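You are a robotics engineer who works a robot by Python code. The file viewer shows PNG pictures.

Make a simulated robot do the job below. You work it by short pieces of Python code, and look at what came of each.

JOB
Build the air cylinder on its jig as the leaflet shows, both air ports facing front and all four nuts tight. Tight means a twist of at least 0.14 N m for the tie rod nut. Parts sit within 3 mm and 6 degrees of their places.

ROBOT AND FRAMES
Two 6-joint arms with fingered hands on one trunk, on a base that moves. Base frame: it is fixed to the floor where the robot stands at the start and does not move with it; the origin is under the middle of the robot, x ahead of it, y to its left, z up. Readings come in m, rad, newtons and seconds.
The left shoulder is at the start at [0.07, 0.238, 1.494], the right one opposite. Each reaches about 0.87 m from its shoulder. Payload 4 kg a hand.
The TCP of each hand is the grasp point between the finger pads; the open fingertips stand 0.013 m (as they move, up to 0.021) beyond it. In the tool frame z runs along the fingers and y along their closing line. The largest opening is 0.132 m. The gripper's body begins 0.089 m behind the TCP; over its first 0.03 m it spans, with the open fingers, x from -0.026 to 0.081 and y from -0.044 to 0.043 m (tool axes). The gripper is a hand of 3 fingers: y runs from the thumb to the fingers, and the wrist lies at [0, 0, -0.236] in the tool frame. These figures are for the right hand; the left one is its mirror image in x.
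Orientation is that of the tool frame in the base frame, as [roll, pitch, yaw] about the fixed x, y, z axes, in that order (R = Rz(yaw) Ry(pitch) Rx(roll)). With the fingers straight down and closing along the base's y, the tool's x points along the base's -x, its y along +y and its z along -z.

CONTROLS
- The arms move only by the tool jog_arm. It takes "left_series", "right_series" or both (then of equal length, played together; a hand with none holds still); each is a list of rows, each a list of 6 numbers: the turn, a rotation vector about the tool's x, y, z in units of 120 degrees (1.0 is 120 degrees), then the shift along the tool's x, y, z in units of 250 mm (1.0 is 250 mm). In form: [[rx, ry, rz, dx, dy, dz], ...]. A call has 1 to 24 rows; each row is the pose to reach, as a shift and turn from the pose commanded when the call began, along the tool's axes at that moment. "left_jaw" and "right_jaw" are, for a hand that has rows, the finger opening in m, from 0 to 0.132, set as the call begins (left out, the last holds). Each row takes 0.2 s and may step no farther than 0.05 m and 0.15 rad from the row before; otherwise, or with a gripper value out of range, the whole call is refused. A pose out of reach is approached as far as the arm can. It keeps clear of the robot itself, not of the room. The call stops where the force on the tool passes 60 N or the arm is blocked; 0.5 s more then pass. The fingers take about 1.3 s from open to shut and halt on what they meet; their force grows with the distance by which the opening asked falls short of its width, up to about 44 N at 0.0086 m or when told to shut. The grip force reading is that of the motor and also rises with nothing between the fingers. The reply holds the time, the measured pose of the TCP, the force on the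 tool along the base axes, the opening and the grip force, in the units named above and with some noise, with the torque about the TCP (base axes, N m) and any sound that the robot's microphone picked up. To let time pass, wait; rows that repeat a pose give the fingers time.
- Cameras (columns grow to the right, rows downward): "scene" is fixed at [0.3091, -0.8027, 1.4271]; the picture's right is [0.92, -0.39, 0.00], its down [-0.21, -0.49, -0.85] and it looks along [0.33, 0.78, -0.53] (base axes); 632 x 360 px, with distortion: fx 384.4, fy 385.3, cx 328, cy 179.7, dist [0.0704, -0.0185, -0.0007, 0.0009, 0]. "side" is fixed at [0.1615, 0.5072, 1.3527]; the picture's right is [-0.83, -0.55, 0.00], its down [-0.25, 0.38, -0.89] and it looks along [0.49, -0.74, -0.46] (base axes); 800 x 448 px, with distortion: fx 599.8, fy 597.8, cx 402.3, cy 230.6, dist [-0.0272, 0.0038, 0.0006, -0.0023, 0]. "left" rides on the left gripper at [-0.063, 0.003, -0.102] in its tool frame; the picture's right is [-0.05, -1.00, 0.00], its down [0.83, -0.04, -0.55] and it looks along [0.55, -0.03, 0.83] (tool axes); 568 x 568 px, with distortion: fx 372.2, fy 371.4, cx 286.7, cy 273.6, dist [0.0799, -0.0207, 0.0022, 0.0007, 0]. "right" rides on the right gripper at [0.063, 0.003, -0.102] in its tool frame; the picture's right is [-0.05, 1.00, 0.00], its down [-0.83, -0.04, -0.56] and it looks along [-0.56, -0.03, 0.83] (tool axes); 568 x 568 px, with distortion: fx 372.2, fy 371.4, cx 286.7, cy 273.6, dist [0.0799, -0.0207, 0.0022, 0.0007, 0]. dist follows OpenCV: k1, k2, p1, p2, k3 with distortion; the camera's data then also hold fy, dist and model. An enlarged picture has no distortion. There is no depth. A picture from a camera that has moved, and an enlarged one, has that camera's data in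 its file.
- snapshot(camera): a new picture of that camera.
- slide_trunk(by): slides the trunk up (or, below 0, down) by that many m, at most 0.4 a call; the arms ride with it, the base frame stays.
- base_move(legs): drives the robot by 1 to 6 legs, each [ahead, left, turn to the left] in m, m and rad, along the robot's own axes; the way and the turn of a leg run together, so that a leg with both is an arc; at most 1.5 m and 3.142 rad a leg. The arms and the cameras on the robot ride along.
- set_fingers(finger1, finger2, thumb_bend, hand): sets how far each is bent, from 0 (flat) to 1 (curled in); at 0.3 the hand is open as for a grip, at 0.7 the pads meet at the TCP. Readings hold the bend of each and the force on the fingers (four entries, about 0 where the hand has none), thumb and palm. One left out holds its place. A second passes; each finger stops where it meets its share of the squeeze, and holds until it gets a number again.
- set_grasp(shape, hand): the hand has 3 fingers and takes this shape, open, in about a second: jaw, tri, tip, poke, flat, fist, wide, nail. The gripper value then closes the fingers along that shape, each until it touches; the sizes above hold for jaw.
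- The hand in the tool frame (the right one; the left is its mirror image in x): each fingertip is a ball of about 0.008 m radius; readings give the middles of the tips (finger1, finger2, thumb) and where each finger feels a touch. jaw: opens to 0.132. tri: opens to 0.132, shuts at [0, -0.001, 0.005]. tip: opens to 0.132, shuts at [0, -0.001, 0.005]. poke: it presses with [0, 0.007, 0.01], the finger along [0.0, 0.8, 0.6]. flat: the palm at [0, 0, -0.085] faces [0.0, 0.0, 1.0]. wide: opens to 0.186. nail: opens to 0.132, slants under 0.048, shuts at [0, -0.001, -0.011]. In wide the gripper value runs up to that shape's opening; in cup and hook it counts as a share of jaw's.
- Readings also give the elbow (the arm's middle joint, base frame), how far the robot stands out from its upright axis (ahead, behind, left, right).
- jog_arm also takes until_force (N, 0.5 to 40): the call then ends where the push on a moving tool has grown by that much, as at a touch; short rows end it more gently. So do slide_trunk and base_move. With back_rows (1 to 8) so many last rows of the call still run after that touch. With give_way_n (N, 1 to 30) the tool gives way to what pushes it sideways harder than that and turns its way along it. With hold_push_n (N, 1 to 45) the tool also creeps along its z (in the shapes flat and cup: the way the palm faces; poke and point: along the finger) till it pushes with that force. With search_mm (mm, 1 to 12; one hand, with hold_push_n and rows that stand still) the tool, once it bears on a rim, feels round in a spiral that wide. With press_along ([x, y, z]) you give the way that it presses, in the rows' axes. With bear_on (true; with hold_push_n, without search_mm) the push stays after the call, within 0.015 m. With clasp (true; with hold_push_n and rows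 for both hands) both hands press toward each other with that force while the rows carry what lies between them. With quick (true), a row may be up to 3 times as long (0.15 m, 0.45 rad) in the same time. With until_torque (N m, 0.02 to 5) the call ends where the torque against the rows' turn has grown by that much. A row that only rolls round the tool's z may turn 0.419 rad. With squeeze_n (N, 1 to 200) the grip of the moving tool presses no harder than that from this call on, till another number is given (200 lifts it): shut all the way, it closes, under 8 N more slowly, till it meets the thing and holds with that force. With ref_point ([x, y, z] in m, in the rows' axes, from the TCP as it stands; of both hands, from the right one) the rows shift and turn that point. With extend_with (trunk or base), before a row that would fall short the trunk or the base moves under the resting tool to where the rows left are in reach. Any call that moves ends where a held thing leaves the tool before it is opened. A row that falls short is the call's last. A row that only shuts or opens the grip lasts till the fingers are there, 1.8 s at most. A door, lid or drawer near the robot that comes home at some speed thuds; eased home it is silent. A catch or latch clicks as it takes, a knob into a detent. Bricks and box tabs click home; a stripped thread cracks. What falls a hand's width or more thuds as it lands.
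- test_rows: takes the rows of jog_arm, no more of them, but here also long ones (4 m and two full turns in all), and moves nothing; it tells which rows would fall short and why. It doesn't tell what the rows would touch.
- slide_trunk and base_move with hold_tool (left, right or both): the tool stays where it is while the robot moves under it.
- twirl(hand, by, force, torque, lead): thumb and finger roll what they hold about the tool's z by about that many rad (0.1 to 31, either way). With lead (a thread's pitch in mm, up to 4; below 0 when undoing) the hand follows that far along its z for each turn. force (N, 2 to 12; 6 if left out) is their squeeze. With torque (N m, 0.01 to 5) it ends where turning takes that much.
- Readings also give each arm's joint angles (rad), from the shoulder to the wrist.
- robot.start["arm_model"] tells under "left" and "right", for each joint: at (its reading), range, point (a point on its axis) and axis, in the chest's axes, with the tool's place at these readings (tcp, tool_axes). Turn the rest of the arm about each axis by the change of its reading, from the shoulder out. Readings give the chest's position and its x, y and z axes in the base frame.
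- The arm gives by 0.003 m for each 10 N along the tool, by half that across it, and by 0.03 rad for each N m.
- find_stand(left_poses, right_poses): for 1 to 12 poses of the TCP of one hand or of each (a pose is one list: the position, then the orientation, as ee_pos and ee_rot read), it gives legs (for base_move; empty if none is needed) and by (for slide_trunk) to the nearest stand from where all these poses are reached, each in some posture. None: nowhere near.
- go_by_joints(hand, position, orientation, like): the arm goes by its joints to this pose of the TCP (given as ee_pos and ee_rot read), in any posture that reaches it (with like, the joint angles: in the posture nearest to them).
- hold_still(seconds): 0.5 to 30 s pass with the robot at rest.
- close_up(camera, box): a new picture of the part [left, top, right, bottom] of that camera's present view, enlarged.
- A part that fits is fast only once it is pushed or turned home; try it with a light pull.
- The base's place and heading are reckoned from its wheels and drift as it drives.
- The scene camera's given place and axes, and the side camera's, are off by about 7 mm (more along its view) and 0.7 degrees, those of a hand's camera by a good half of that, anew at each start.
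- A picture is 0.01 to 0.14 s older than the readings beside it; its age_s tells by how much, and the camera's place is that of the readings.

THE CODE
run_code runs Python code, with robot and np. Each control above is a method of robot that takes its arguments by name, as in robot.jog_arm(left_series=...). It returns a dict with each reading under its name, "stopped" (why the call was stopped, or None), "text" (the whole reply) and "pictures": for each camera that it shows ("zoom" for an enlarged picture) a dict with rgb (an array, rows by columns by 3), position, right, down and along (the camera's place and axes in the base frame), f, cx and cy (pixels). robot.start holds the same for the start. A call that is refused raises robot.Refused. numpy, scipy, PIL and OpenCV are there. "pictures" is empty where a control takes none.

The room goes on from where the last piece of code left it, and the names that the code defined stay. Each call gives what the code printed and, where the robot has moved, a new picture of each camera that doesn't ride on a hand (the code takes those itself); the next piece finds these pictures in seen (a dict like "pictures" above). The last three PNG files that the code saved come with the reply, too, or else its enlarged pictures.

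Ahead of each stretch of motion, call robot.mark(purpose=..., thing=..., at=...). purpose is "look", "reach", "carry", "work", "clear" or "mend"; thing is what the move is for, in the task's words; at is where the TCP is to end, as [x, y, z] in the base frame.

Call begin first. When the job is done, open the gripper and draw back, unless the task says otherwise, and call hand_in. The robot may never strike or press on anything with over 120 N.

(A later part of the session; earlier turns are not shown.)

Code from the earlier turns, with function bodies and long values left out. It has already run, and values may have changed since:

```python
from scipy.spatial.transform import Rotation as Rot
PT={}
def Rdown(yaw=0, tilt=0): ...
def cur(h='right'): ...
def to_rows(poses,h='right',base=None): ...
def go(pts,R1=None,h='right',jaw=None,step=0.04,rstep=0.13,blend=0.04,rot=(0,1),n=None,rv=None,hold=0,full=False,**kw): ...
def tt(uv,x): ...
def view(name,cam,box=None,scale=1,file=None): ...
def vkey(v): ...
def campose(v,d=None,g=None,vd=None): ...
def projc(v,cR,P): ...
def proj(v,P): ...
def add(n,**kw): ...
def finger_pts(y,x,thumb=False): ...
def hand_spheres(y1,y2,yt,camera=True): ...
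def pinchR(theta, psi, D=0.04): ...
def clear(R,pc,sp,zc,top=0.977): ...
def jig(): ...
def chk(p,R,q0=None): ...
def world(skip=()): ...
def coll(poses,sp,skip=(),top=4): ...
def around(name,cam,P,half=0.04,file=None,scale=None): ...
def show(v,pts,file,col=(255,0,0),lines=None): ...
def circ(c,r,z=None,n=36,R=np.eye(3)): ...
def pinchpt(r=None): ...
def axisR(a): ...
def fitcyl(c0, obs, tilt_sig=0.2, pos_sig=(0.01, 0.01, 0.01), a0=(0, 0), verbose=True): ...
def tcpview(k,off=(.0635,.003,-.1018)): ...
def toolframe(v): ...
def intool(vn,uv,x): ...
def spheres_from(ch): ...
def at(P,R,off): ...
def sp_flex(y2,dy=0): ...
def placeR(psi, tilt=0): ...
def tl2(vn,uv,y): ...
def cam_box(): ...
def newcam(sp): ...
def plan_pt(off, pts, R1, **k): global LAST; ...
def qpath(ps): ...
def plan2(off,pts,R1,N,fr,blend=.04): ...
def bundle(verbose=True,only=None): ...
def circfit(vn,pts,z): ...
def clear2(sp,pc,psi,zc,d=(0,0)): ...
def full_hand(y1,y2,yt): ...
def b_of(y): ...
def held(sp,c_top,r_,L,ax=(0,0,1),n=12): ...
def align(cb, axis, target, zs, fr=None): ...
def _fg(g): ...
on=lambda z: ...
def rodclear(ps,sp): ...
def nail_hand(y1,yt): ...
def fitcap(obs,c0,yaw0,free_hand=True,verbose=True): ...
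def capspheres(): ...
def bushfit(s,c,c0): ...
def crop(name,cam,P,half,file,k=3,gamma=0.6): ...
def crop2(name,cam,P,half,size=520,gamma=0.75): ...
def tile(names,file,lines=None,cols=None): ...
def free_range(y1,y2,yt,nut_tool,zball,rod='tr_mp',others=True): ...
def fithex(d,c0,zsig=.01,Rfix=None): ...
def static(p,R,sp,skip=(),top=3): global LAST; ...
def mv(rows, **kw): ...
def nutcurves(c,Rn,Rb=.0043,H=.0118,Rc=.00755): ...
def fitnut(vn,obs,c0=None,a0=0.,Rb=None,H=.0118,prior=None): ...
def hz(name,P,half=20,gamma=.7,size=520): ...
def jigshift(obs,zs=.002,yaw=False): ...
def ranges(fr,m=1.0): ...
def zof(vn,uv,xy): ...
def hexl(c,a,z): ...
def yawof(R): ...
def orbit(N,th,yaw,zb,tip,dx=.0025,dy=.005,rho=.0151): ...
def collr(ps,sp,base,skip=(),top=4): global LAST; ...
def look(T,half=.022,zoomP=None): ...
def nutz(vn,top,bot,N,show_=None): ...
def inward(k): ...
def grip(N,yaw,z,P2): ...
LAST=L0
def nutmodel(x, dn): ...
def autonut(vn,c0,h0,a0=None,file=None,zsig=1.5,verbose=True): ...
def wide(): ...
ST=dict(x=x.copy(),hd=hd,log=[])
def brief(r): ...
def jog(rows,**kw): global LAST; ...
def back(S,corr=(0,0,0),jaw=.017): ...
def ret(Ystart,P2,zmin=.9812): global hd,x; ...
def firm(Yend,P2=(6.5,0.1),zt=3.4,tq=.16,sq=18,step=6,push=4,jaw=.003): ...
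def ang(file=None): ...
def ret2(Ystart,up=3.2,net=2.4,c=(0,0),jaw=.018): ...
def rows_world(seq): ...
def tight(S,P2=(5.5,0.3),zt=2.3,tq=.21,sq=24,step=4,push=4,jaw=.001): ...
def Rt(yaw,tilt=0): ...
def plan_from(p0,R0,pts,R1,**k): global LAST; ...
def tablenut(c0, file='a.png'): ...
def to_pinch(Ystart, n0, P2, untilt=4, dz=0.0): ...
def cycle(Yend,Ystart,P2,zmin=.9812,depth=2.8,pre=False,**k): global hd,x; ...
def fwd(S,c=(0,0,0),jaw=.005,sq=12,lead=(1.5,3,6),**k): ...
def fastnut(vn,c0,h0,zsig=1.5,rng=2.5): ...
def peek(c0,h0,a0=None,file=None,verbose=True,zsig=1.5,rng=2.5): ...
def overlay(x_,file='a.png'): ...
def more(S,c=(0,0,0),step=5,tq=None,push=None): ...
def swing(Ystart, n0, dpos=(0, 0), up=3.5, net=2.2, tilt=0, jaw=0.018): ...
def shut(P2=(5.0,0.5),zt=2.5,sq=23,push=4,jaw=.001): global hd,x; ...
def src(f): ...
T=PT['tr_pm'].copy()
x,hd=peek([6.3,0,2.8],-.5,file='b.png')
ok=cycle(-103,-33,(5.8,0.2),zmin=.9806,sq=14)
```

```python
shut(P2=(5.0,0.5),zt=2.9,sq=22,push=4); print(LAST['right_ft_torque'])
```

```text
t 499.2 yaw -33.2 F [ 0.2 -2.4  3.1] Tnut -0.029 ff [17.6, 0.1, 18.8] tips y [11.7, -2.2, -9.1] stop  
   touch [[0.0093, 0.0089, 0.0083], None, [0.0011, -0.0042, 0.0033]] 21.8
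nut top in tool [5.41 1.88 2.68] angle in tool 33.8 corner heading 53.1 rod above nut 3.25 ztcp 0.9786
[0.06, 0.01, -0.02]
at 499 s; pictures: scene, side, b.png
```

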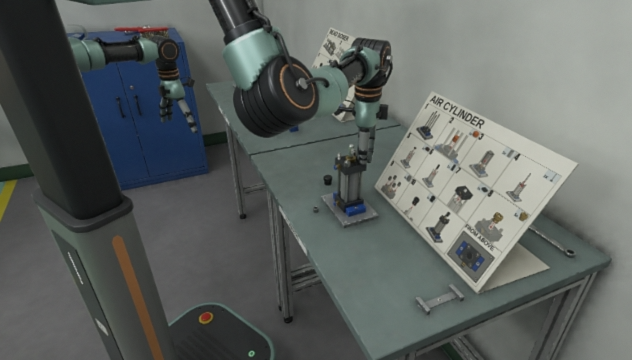

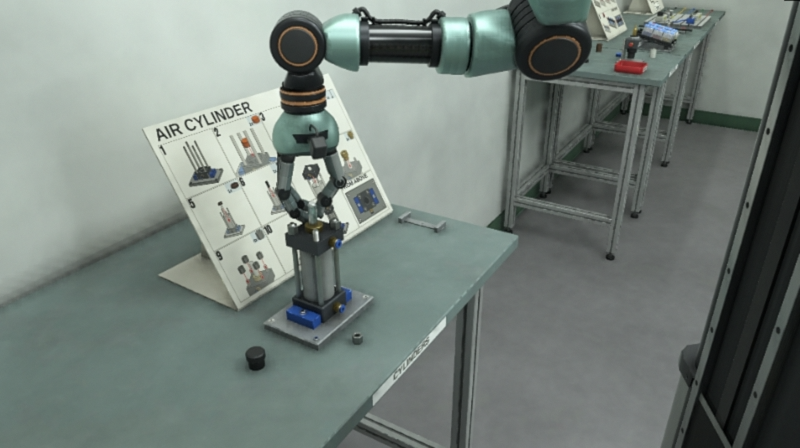

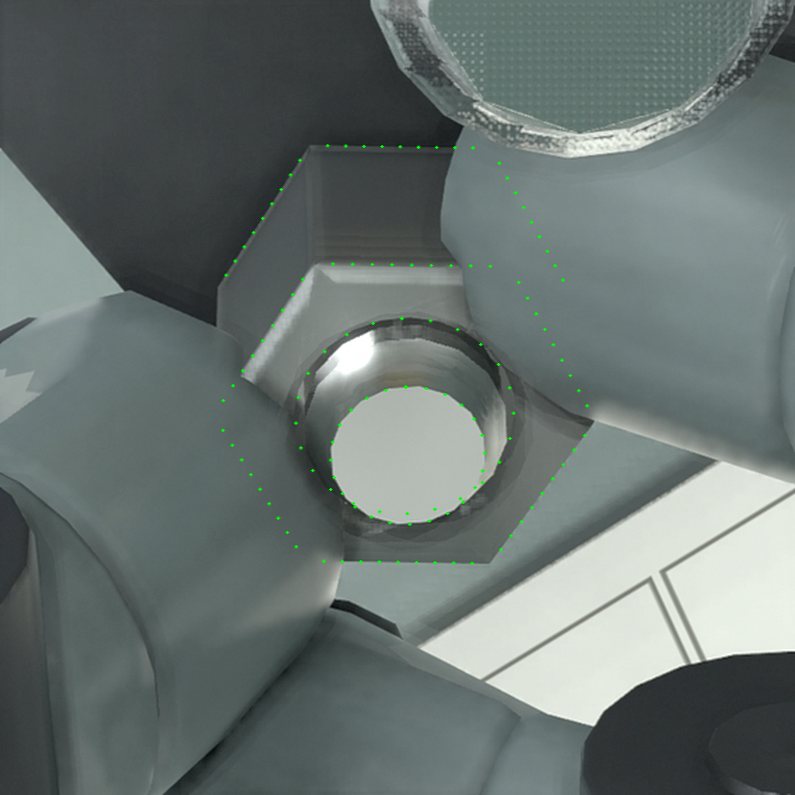

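```python
Tn=more(70,step=6,tq=.28,push=4)
x,hd=peek(x[:3],3.35,file='b.png',zsig=.7,rng=1.5)
```

```text
t 502.1 yaw -102.8 F [-9.6  4.5  3.8] Tnut 0.02 ff [21.1, 0.0, 33.7] tips y [11.6, -9.4, 1.0] stop  
   T [0.06, 0.19, 0.08] touch [[0.0094, 0.0122, 0.0115], None, [0.0013, 0.0008, 0.0076]]
nut top in tool [3.93 2.69 2.15] angle in tool 15.6 corner heading 1.5 rod above nut 2.71 ztcp 0.9786
at 502 s; pictures: scene, side, b.png
```

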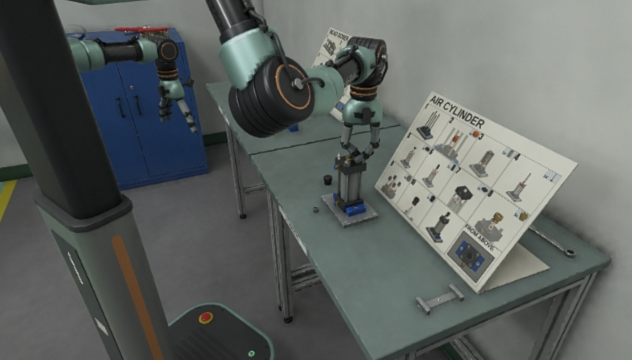

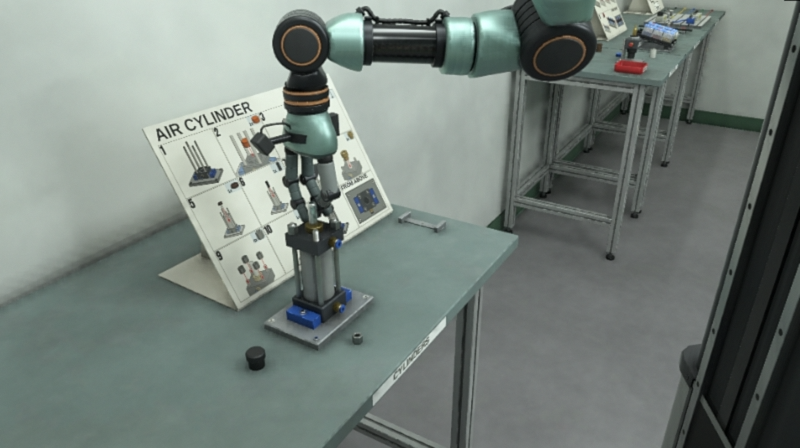

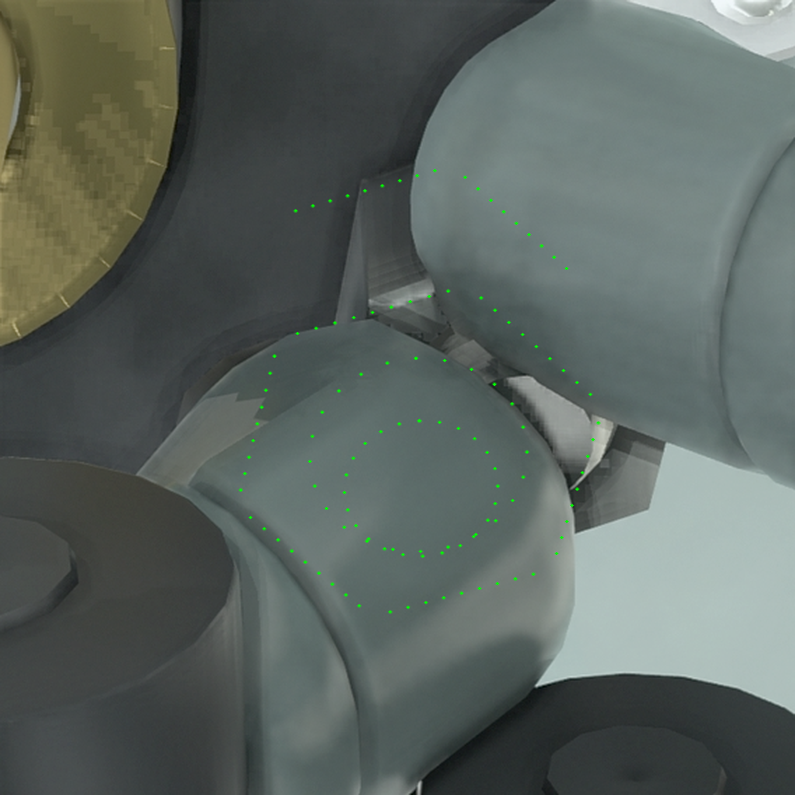

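```python
robot.mark(purpose='mend',thing='tie rod nut',at=[0.7055,-0.0725,0.981])
r=jog([(0,0,0,0,0,-.8),(0,0,0,0,0,-2.5),(0,0,0,0,0,-3.5),(0,0,0,0,0,-3.5)],jaw=.018); brief(r)
x,hd=peek([5.4,1.9,6.5],3.35,file='b.png',zsig=2,rng=3)
```

```text
t 505.1 yaw -102.8 F [ 0.1 -2.1 -0.2] Tnut 0.017 ff [0.0, 0.0, 1.3] tips y [16.9, 16.5, -17.4] stop  
nut top in tool [5.76 1.79 6.28] angle in tool 10.3 corner heading 6.8 rod above nut 3.23 ztcp 0.9822
at 505 s; pictures: scene, side, b.png
```

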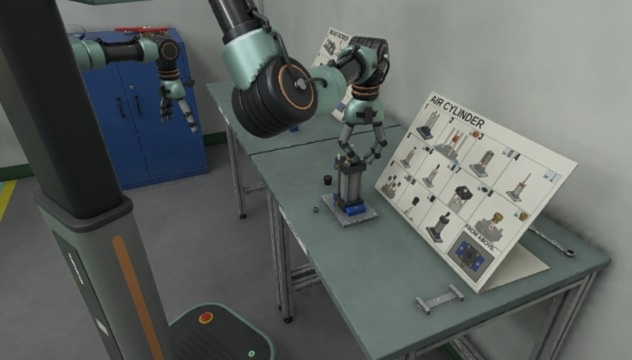

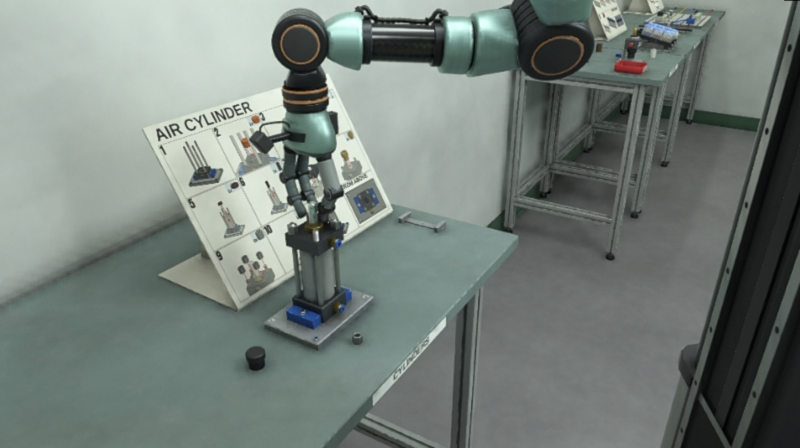

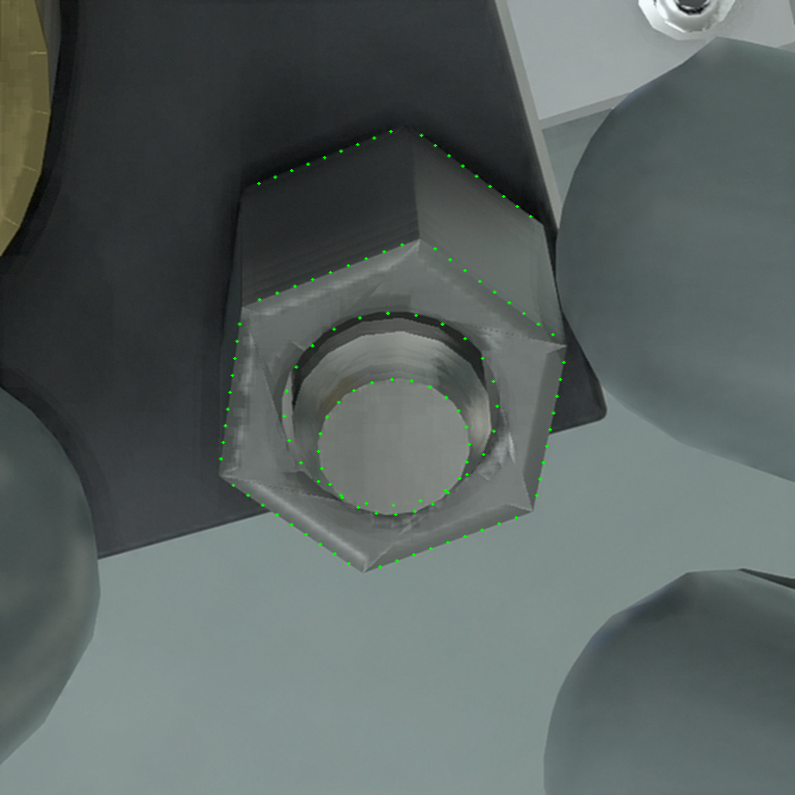

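```python
robot.mark(purpose='work',thing='tie rod nut',at=[0.706,-0.071,0.978])
S=(-23.5-np.degrees(yawof(cur()[1])))%360; c=Rot.from_euler('z',-S,degrees=True).as_matrix()@np.r_[x[0]-5.2,x[1]-.5,0]
r=jog(rows_world([(-S*k,-4.5*k*k,tuple(c*k+[0,0,0 if k<1 else 1.2])) for k in (.15,.42,.69,.9,1)]),jaw=.018,ref_point=[x[0]/1000,x[1]/1000,.005],quick=True); brief(r)
x,hd=peek([5.2,.5,5],3.3,file='b.png',zsig=1.5,rng=2.5)
```

```text
t 506.6 yaw -23.9 F [ 0.7 -0.7  0. ] Tnut 0.0 ff [0.1, 0.1, 0.1] tips y [16.9, 16.5, -17.4] stop  
nut top in tool [ 4.69 -0.83  4.18] angle in tool 29.2 corner heading 6.9 rod above nut 3.2 ztcp 0.9802
at 507 s; pictures: scene, side, b.png
```

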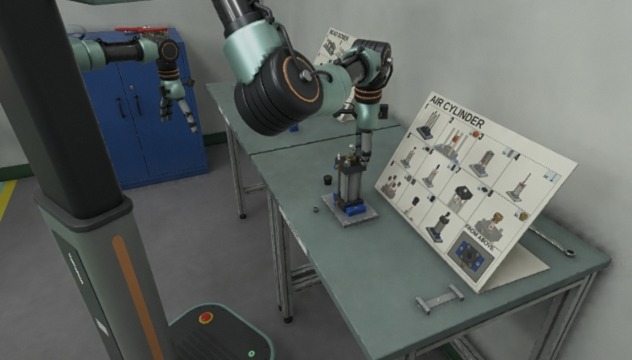

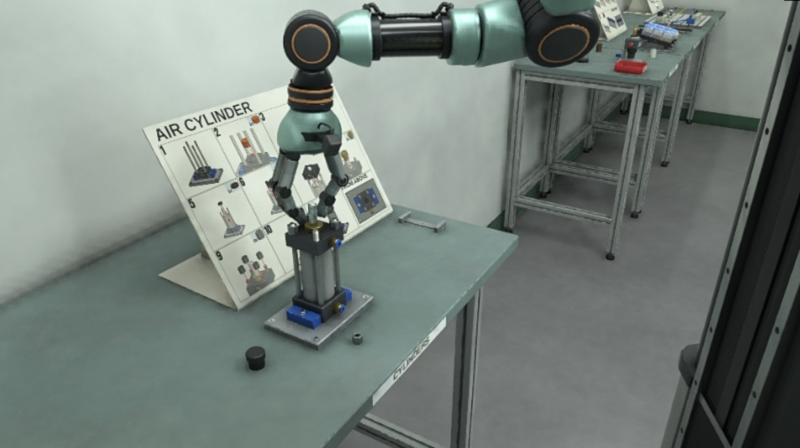

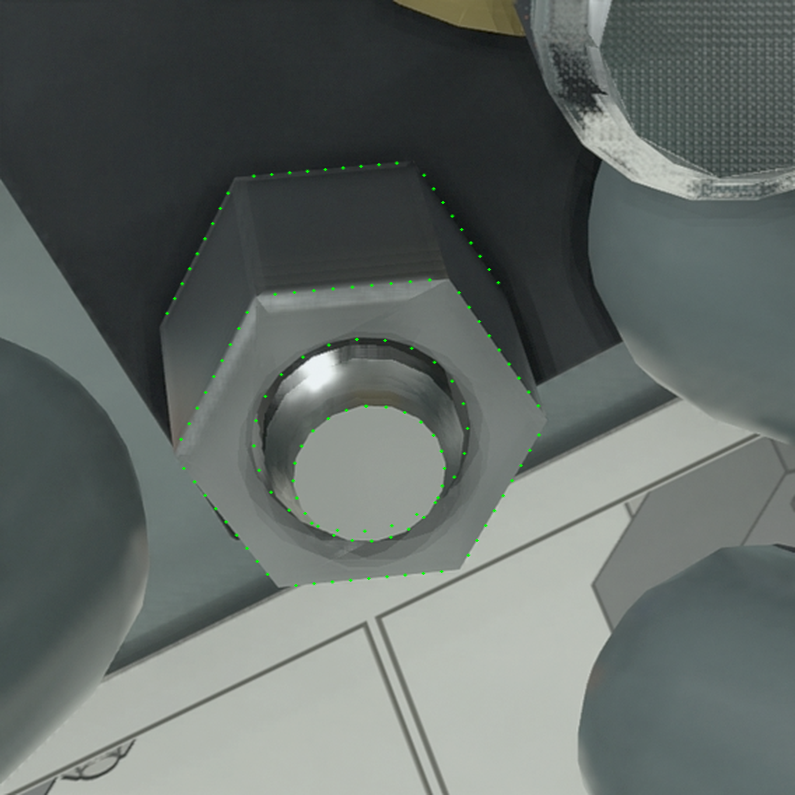

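```python
shut(P2=(5.0,0.5),zt=2.2,sq=30,push=3); print(LAST['right_ft_torque'])
```

```text
t 508.4 yaw -23.7 F [-8.9 -4.5  0.5] Tnut -0.024 ff [20.7, 0.1, 23.0] tips y [5.6, -12.7, -3.2] stop  
   touch [[0.0082, 0.0059, 0.0112], None, [-0.0012, -0.0007, -0.0001]] 29.5
nut top in tool [7.41 2.3  2.12] angle in tool 47.8 corner heading 48.5 rod above nut 4.13 ztcp 0.9772
[0.17, 0.08, 0.02]
at 508 s; pictures: scene, side, b.png
```

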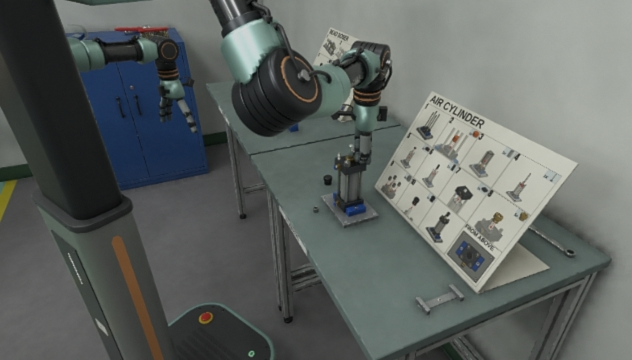

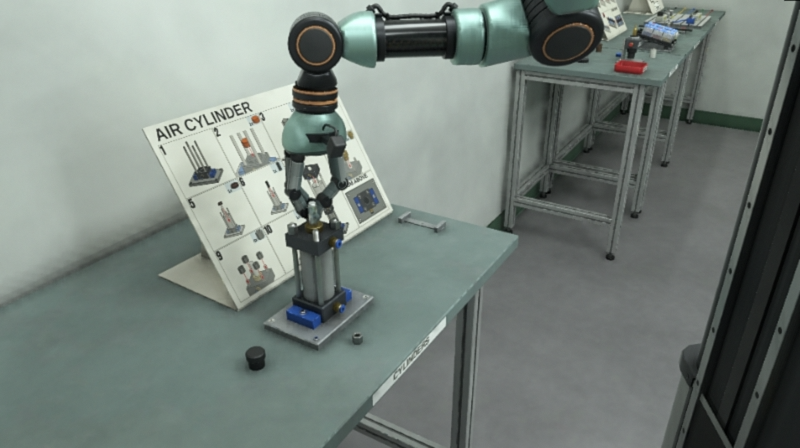

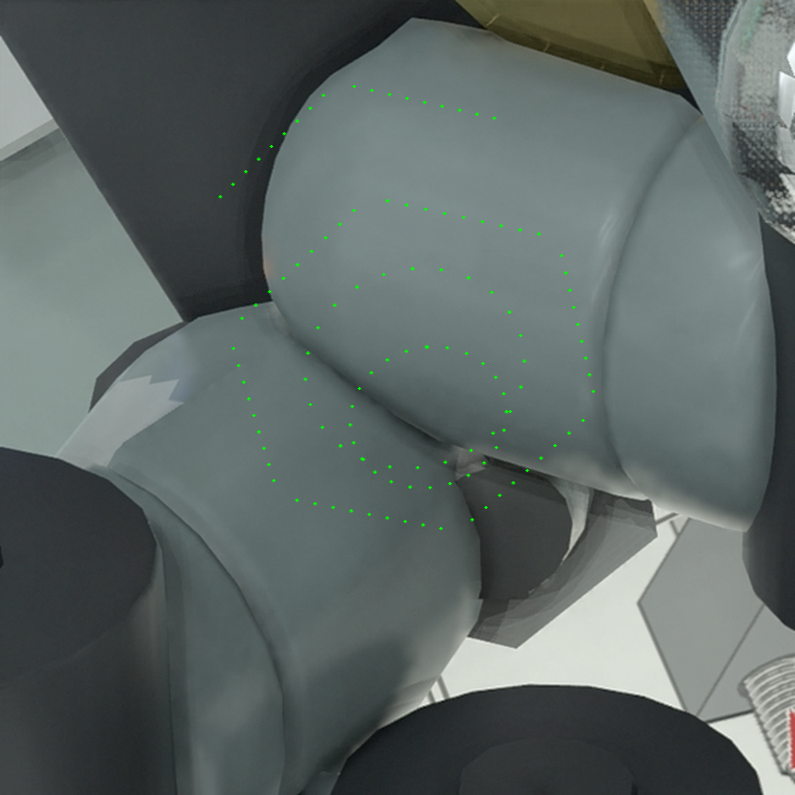

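```python
robot.mark(purpose='mend',thing='tie rod nut',at=[0.706,-0.071,0.980])
r=jog([(0,0,0,0,0,-.5),(0,0,0,0,0,-1.5),(0,0,0,0,0,-2),(0,0,0,0,0,-2)],jaw=.016,squeeze_n=22); brief(r)
x,hd=peek([5,.5,4.5],3.25,file='b.png',zsig=2,rng=3)
```

```text
t 510.5 yaw -23.6 F [ 0.8 -0.1  0.5] Tnut -0.018 ff [0.0, 0.0, 0.1] tips y [15.1, 16.6, -17.1] stop  
nut top in tool [5.57 0.54 3.68] angle in tool 50.9 corner heading 45.5 rod above nut 3.25 ztcp 0.9796
at 510 s; pictures: scene, side, b.png
```

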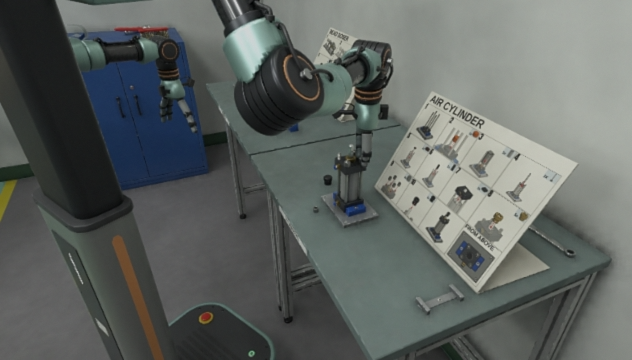

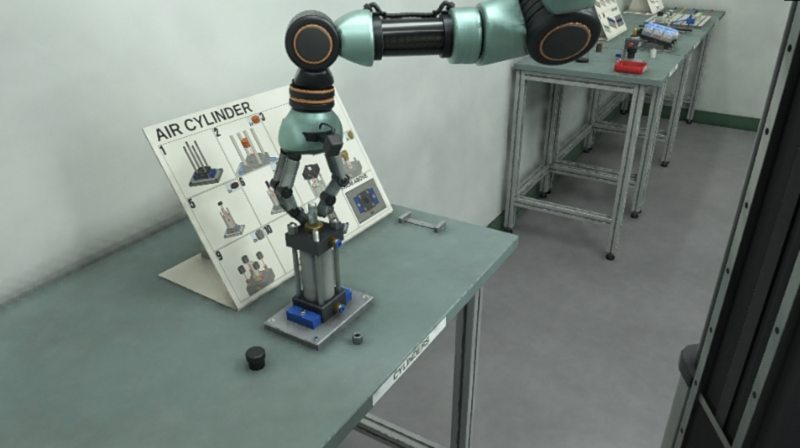

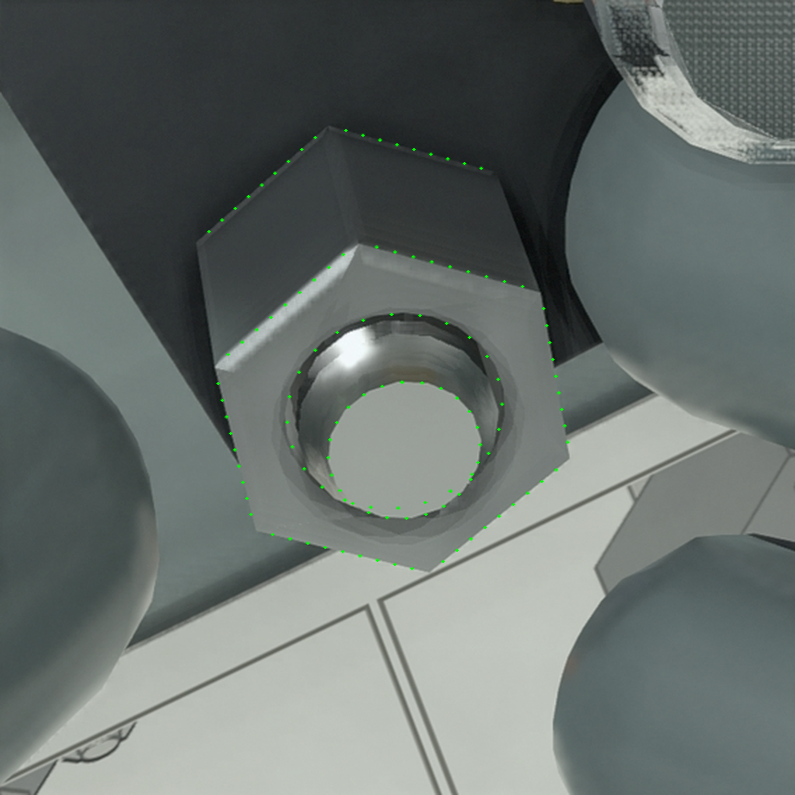

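```python
robot.mark(purpose='work',thing='tie rod nut',at=[0.706,-0.071,0.978])
ST['ref']=[x[0]/1000,x[1]/1000,.004]
Rz=Rot.from_euler('z',12,degrees=True).as_matrix(); c=Rz@np.r_[x[0]-5.5,x[1]-.8,0]
r=jog(rows_world([(6,1.5,tuple(c*.5+[0,0,-.3])),(12,3,tuple(c+[0,0,0])),(12,3,tuple(c+[0,0,1.2])),(12,3,tuple(c+[0,0,2.2])),(12,3,tuple(c+[0,0,3]))]),jaw=.013,ref_point=ST['ref'],until_force=2.5); brief(r); print(r.get('right_touch'))
x,hd=peek([5.5,.8,2.8],3.25,file='b.png',zsig=1,rng=2)
```

```text
t 511.8 yaw -35.8 F [ 0.6 -0.1  4. ] Tnut -0.038 ff [0.0, 0.1, 0.1] tips y [14.8, 14.8, -16.5] stop  
None
nut top in tool [4.99 0.74 2.42] angle in tool 38.7 corner heading 45.4 rod above nut 3.39 ztcp 0.9782
at 512 s; pictures: scene, side, b.png
```

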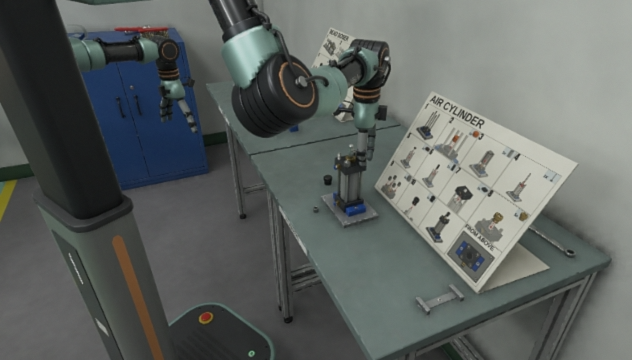

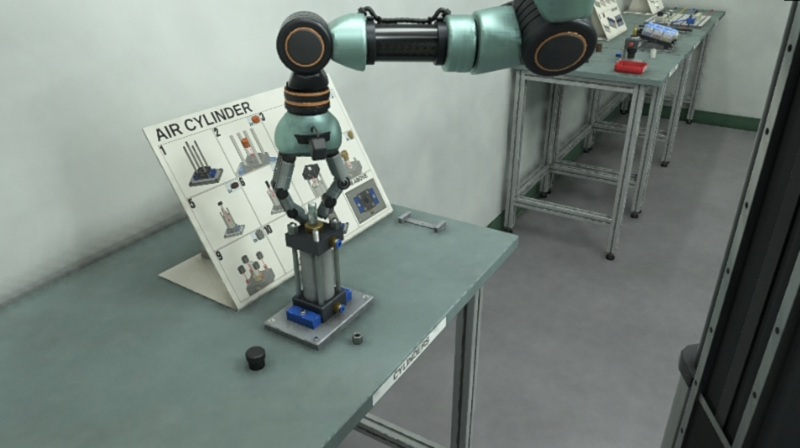

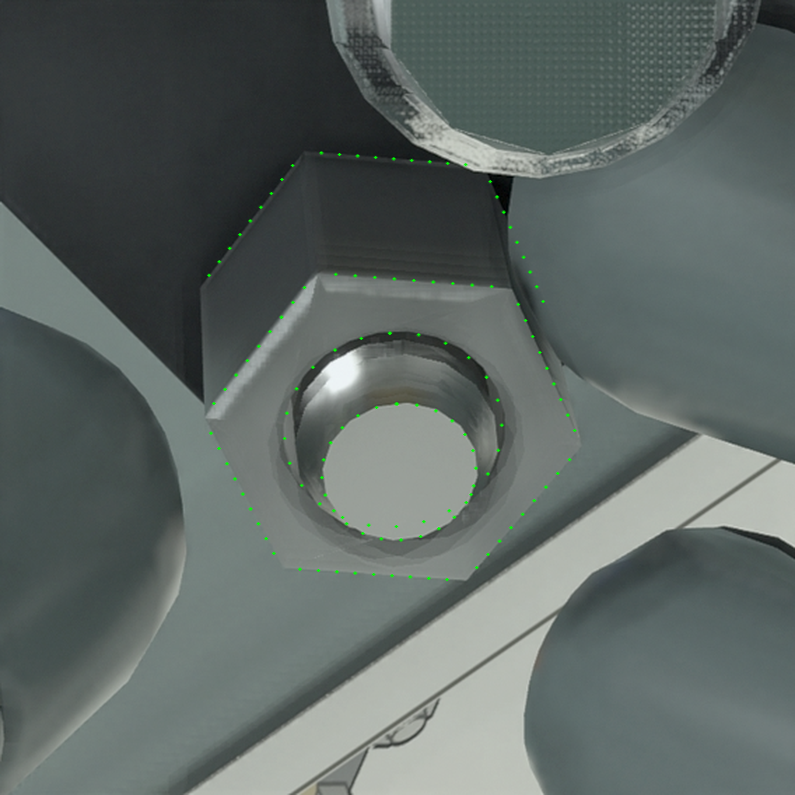

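```python
shut(P2=(x[0]+.2,x[1]),zt=x[2],sq=21,push=4); print(LAST['right_ft_torque'])
ff=LAST['right_finger forces']; tp=LAST['right_fingertips']
if tp[0][1]>.0105 and tp[2][1]<-.008:
    Tn=more(30,step=6,tq=.26,push=4)
    x,hd=peek(x[:3],3.35,file='b.png',zsig=.7,rng=1.5)
```

```text
t 513.5 yaw -35.7 F [-7.8 -1.5  0.9] Tnut -0.055 ff [13.6, 0.1, 19.3] tips y [7.0, -6.6, -3.3] stop  
   touch [[0.0083, 0.0066, 0.0121], None, [-0.0011, -0.0009, 0.003]] 20.7
nut top in tool [6.25 3.77 2.05] angle in tool 28.0 corner heading 56.3 rod above nut 4.23 ztcp 0.977
[0.14, 0.06, -0.02]
at 514 s; pictures: scene, side, b.png
```

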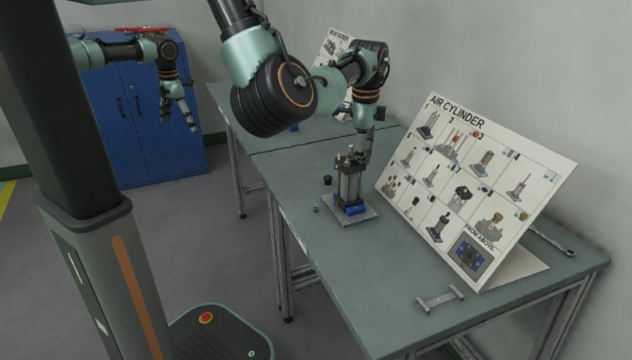

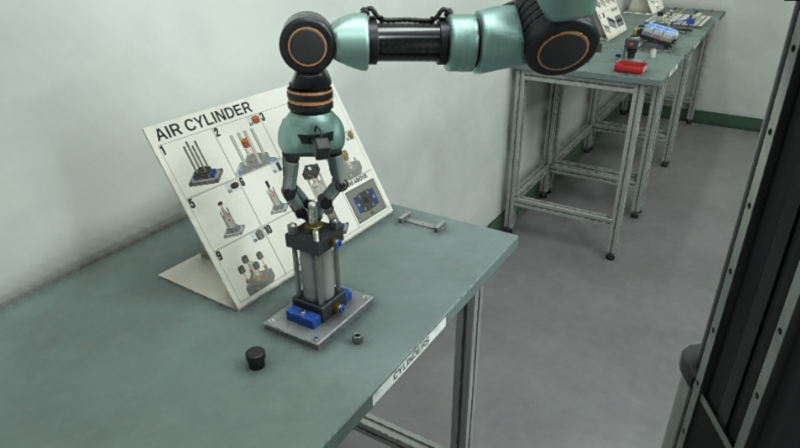

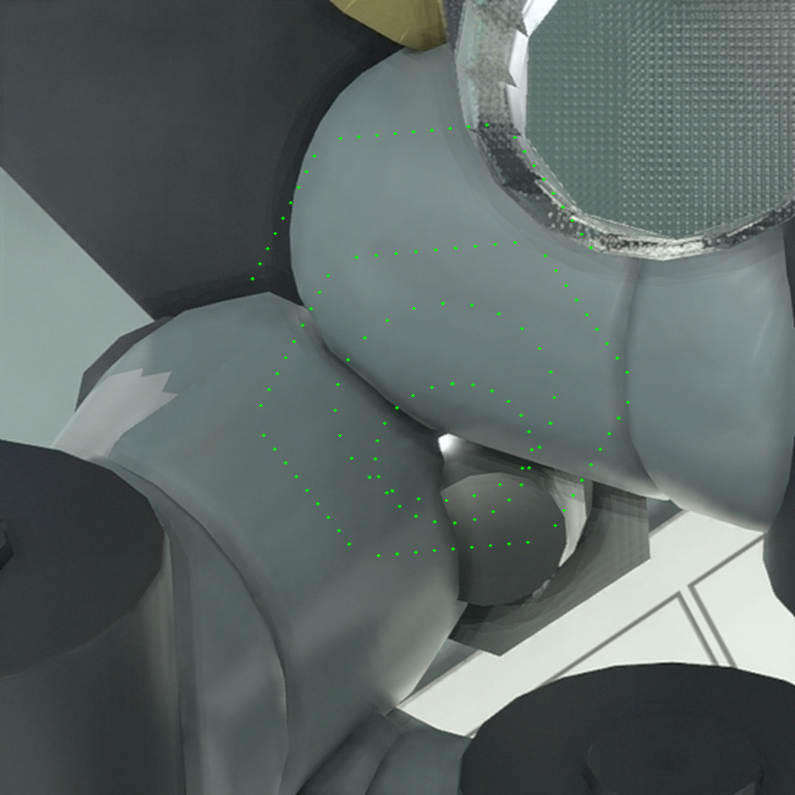

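```python
print(LAST['text'][LAST['text'].find('right_ee_pos'):])
p,R=cur(); print(R.T@(T-[0,0,.0033]-p)*1000, np.degrees(Rot.from_matrix(Rdown(yawof(R)).T@R).as_rotvec()))
crop2('s1','side',T-[0,0,.005],.022,size=700); crop2('c1','scene',T-[0,0,.005],.022,size=700); tile(['s1','c1'],'c.png')
view('h1','right',[170,150,400,380],1.4); show('h1',[],'a.png')
```

```text
right_ee_pos: [0.6989, -0.0738, 0.9795]
right_ee_rot: [3.113, 0.002, 2.519]
right_force: [-7.8, -1.5, 0.9]
right_mean force: [-6.08, -1.03, 4.04]
right_ft_torque: [0.14, 0.06, -0.02]
right_opening: 0.0001
right_grasp_force: 20.7
right_shape: tip
right_bend: [0.71, 0.77, 0.7]
right_finger forces: [13.6, 0.1, 0.0, 0.0, 19.3, 0.0]
right_fingertips: [[0.0117, 0.007, 0.0052], [-0.0122, -0.0066, -0.0001], [0.0, -0.0033, 0.0027]]
right_touch: [[0.0083, 0.0066, 0.0121], -, [-0.0011, -0.0009, 0.003]]
right_joint angles: [-0.236, 0.6, 0.0, 1.892, 0.586, -1.573, -0.237]
right_elbow: [0.4448, -0.2745, 1.2283]
right joints allow a turn about the tool's z of: [3.142, -2.618]
trunk travel left (down, up): [-0.94, 0.0]
robot x, y, heading: [0.2031, 0.0697, 0.532]
stands out: [0.404, 0.261, 0.395, 0.49]
chest position: [0.1994, 0.0696, 1.4942]
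chest axes: [[0.8622, 0.5065, 0.0007], [-0.5065, 0.8622, -0.0002], [-0.0007, -0.0001, 1.0]]
[1.1842 5.4189 3.7949] [-1.6382 -0.1146 -0.0016]
at 514 s; pictures: c.png, a.png
```

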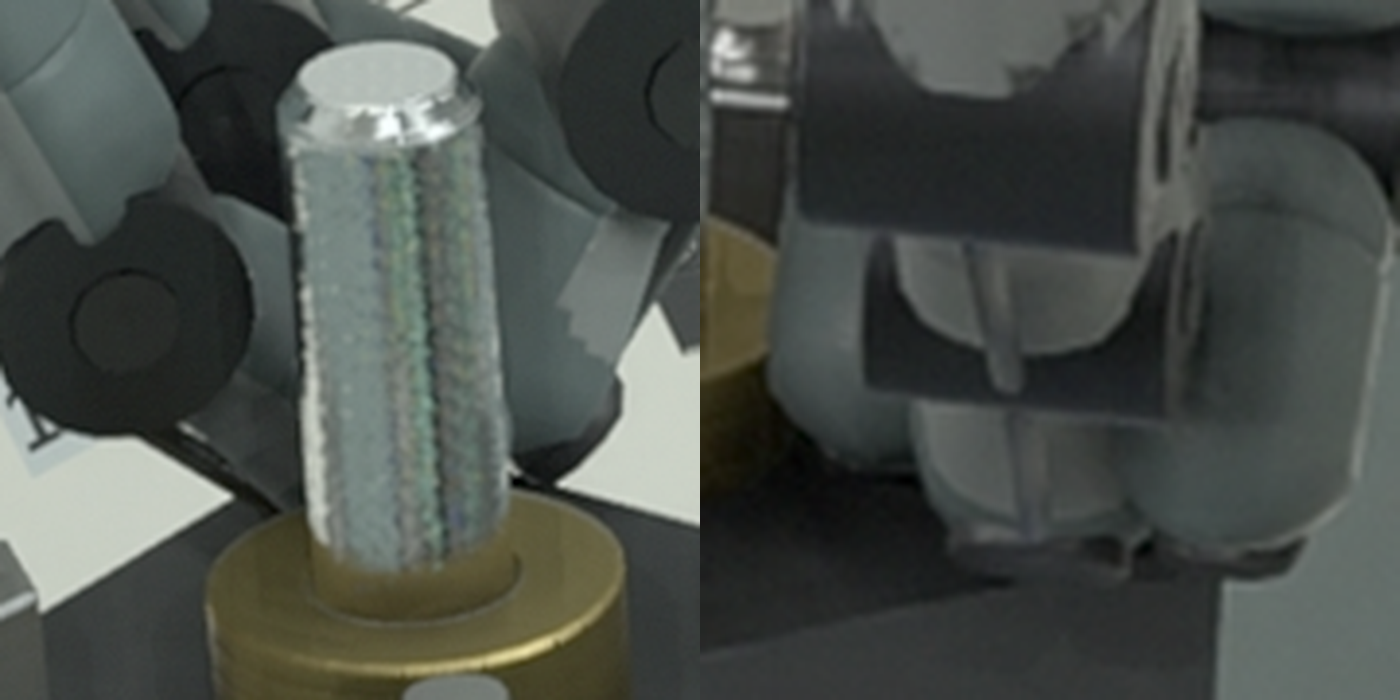

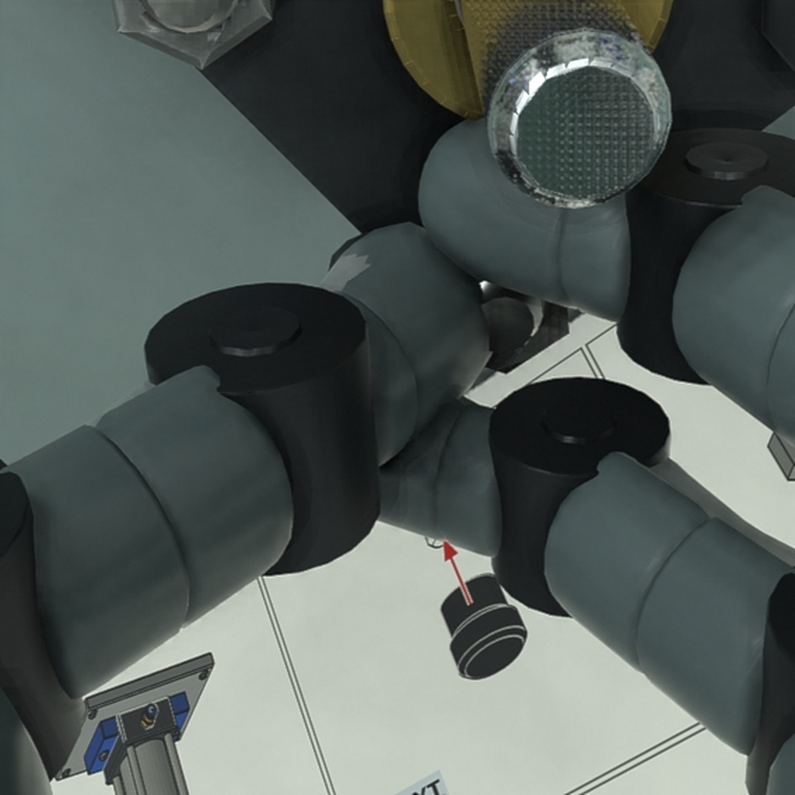

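```python
robot.mark(purpose='mend',thing='tie rod nut',at=[0.706,-0.071,0.980])
r=jog([(0,0,0,0,0,-.5),(0,0,0,-.5,0,-1.0),(0,0,0,-1,.5,-1.2),(0,0,0,-1,.5,-1.2)],jaw=.017,squeeze_n=14); brief(r)
x,hd=peek([6,.3,4.],3.15,file='b.png',zsig=2,rng=3)
p,R=cur(); print(R.T@(T-[0,0,.0033]-p)*1000)
```

```text
t 516.4 yaw -35.8 F [-22.3 -20.6  14.5] Tnut -0.028 ff [28.9, 18.4, 0.0] tips y [9.3, 14.1, -18.1] stop  
nut top in tool [10.12  3.92  3.25] angle in tool 48.4 corner heading 35.9 rod above nut 4.03 ztcp 0.9784
[ 1.0766 17.481   7.4235]
at 516 s; pictures: scene, side, b.png
```

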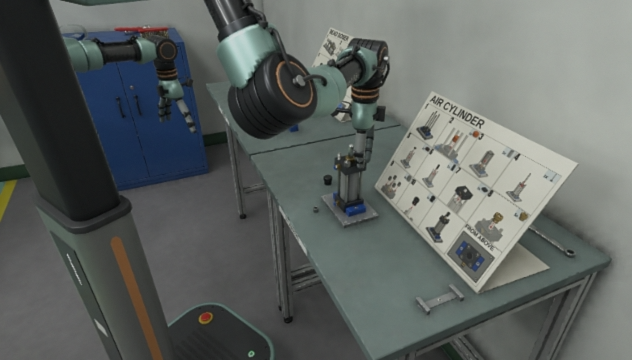

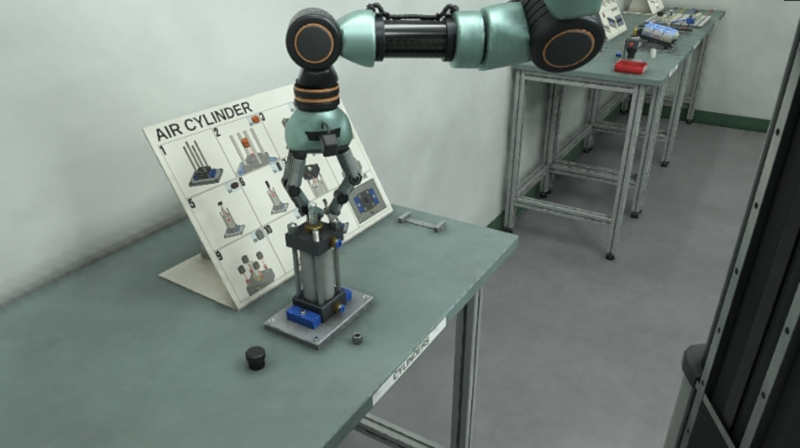

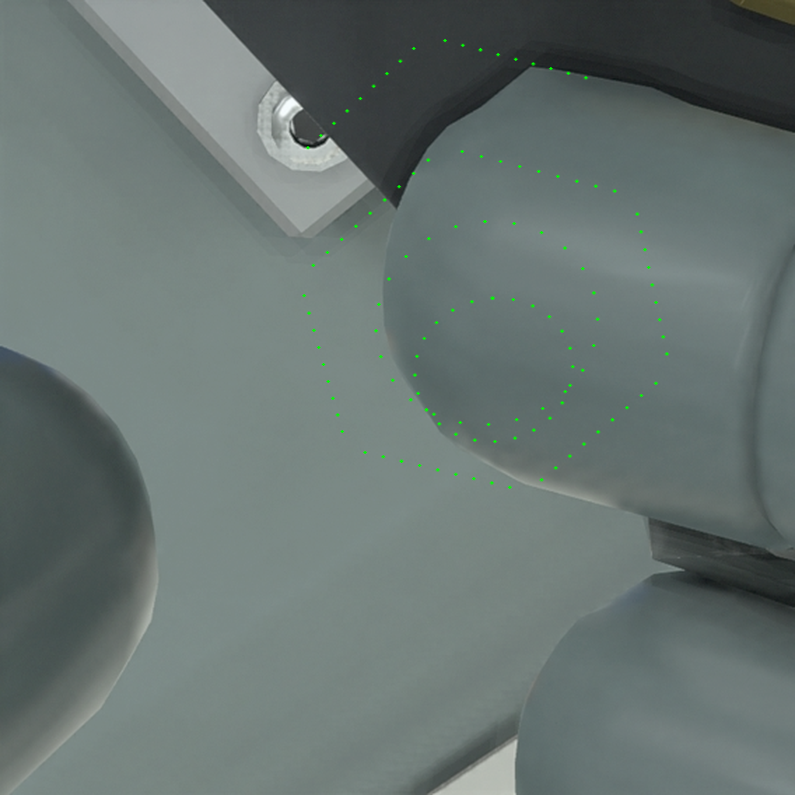

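```python
r=jog([(0,0,0,3,-8,-2),(0,0,0,4.5,-16,-4),(0,0,0,4.5,-20,-7),(0,0,0,4.5,-21,-12),(0,0,0,4.5,-21,-17)]); brief(r)
p,R=cur(); print(R.T@(T-[0,0,.0033]-p)*1000, r['right_fingertips'])
view('h1','right',[130,60,440,370],1.5); show('h1',[],'a.png',lines=[circ(PT[k],.003,n=12) for k in('tr_pp','tr_mp','tr_mm','tr_pm')])
crop2('s1','side',T-[0,0,.005],.03,size=700); crop2('c1','scene',T-[0,0,.005],.03,size=700); tile(['s1','c1'],'c.png')
```

```text
t 518.6 yaw -35.8 F [1.  0.1 0.4] Tnut -0.016 ff [0.1, 0.1, 0.0] tips y [17.4, 15.9, -18.1] stop  
[ 0.223  24.3286 20.5183] [[0.0123, 0.0174, 0.0049], [-0.0116, 0.0159, 0.0057], [0.0001, -0.0181, 0.0041]]
at 519 s; pictures: scene, side, a.png, c.png
```

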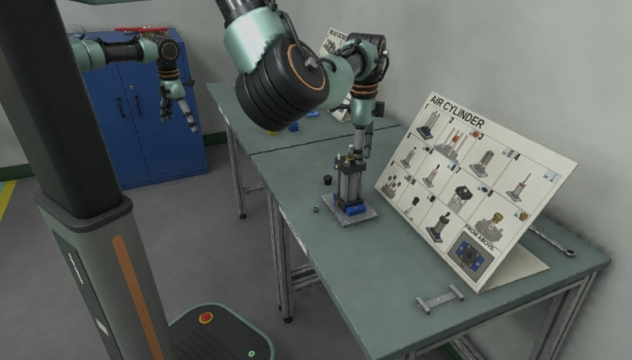

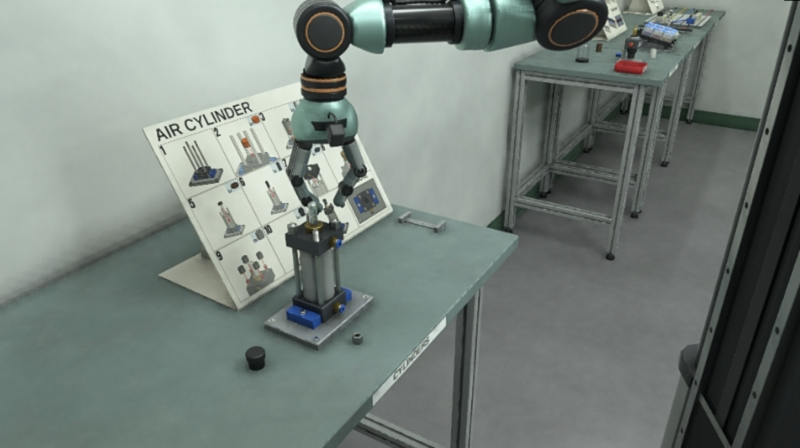

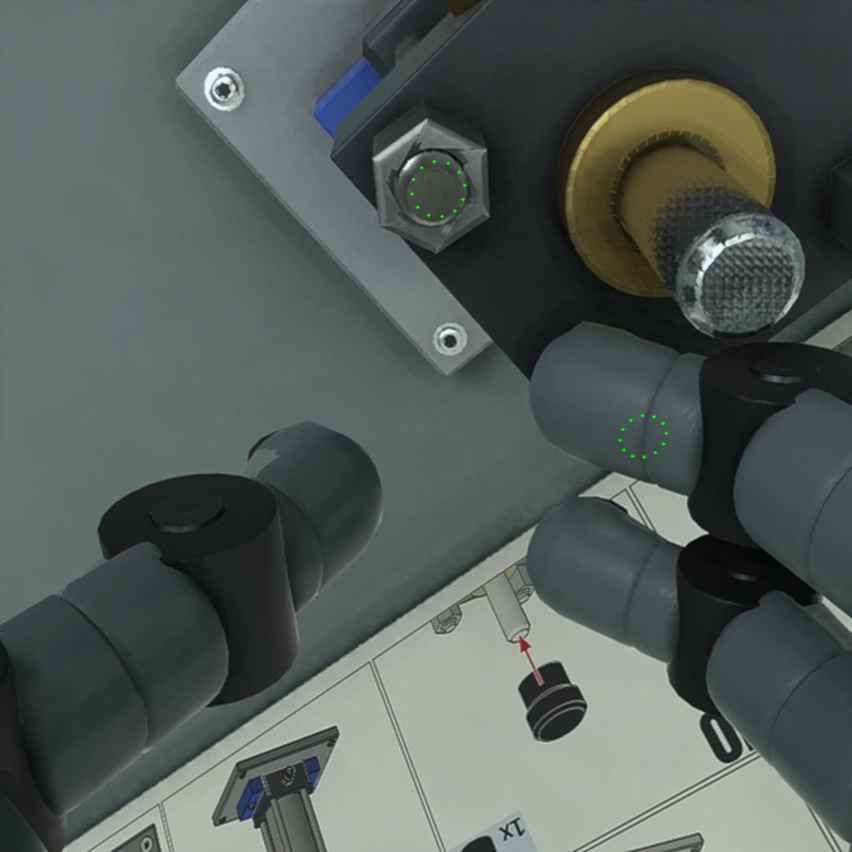

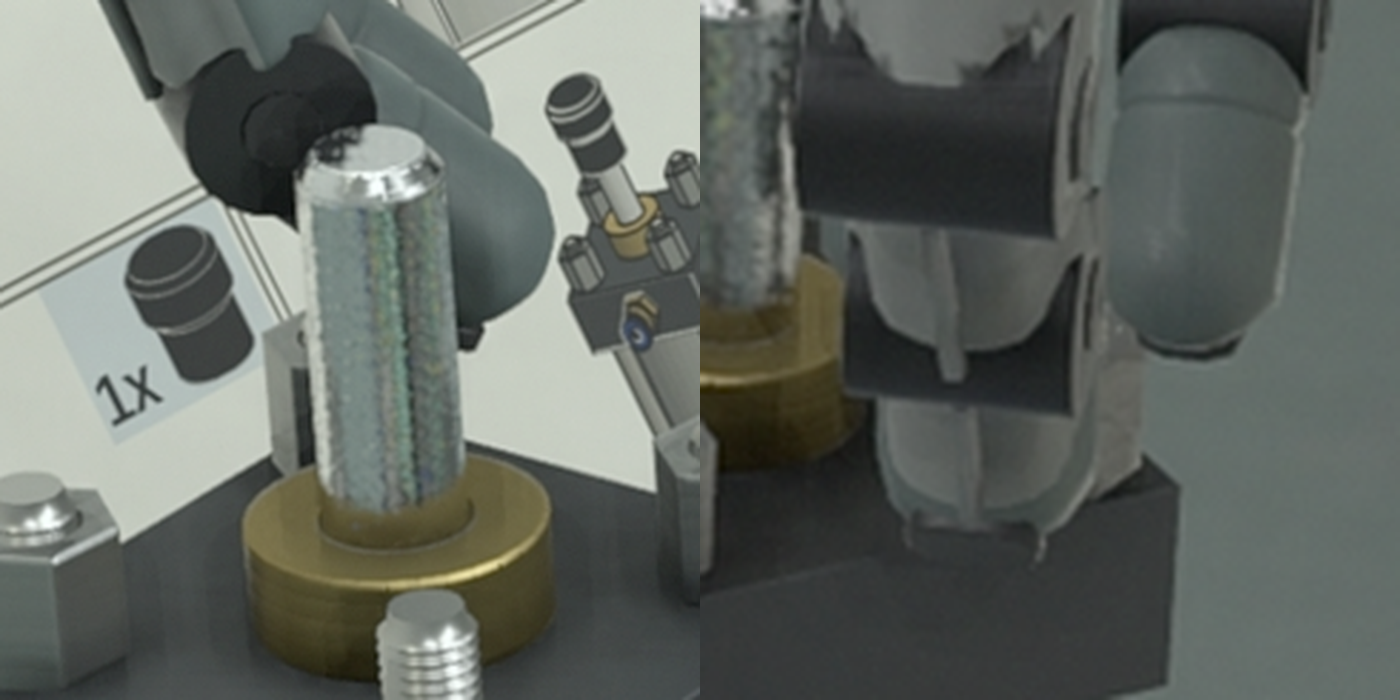

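```python
p,R=cur(); R1=Rt(-34,0); p1=at(T-[0,0,.0033],R1,np.array([6.3,1.3,0])/1000)
ps=[(p+R@[-.005,.004,0]+[0,0,.001],R),(np.r_[(p1[:2]*.8+p[:2]*.2),p[2]+.001],R1),(np.r_[p1[:2],p[2]-.001],R1),(np.r_[p1[:2],.9885],R1)]
tips=np.array(LAST['right_fingertips']); sp=full_hand(tips[0,1],tips[1,1],tips[2,1]); coll(ps,sp)
r=robot.jog_arm(right_series=to_rows(ps)); LAST=r; brief(r)
x,hd=peek([6.3,0,12.5],3.15,file='b.png',zsig=2,rng=3)
```

```text
clearance [('tr_pm', (-3.6, 'f1', 3)), ('prodJ', (6.6, 'f1', 1)), ('bushJ', (7.4, 'f1', 3)), ('capJ', (11.2, 'f1', 3))]
  t 520.6 yaw -34.0 F [-0.5 -0.5 -0.5] Tnut -0.024 ff [0.0, 0.1, 0.1] tips y [17.4, 15.9, -18.1] stop  
nut top in tool [ 7.73 -1.73 12.42] angle in tool 56.0 corner heading 29.9 rod above nut 3.41 ztcp 0.9882
at 521 s; pictures: scene, side, b.png
```

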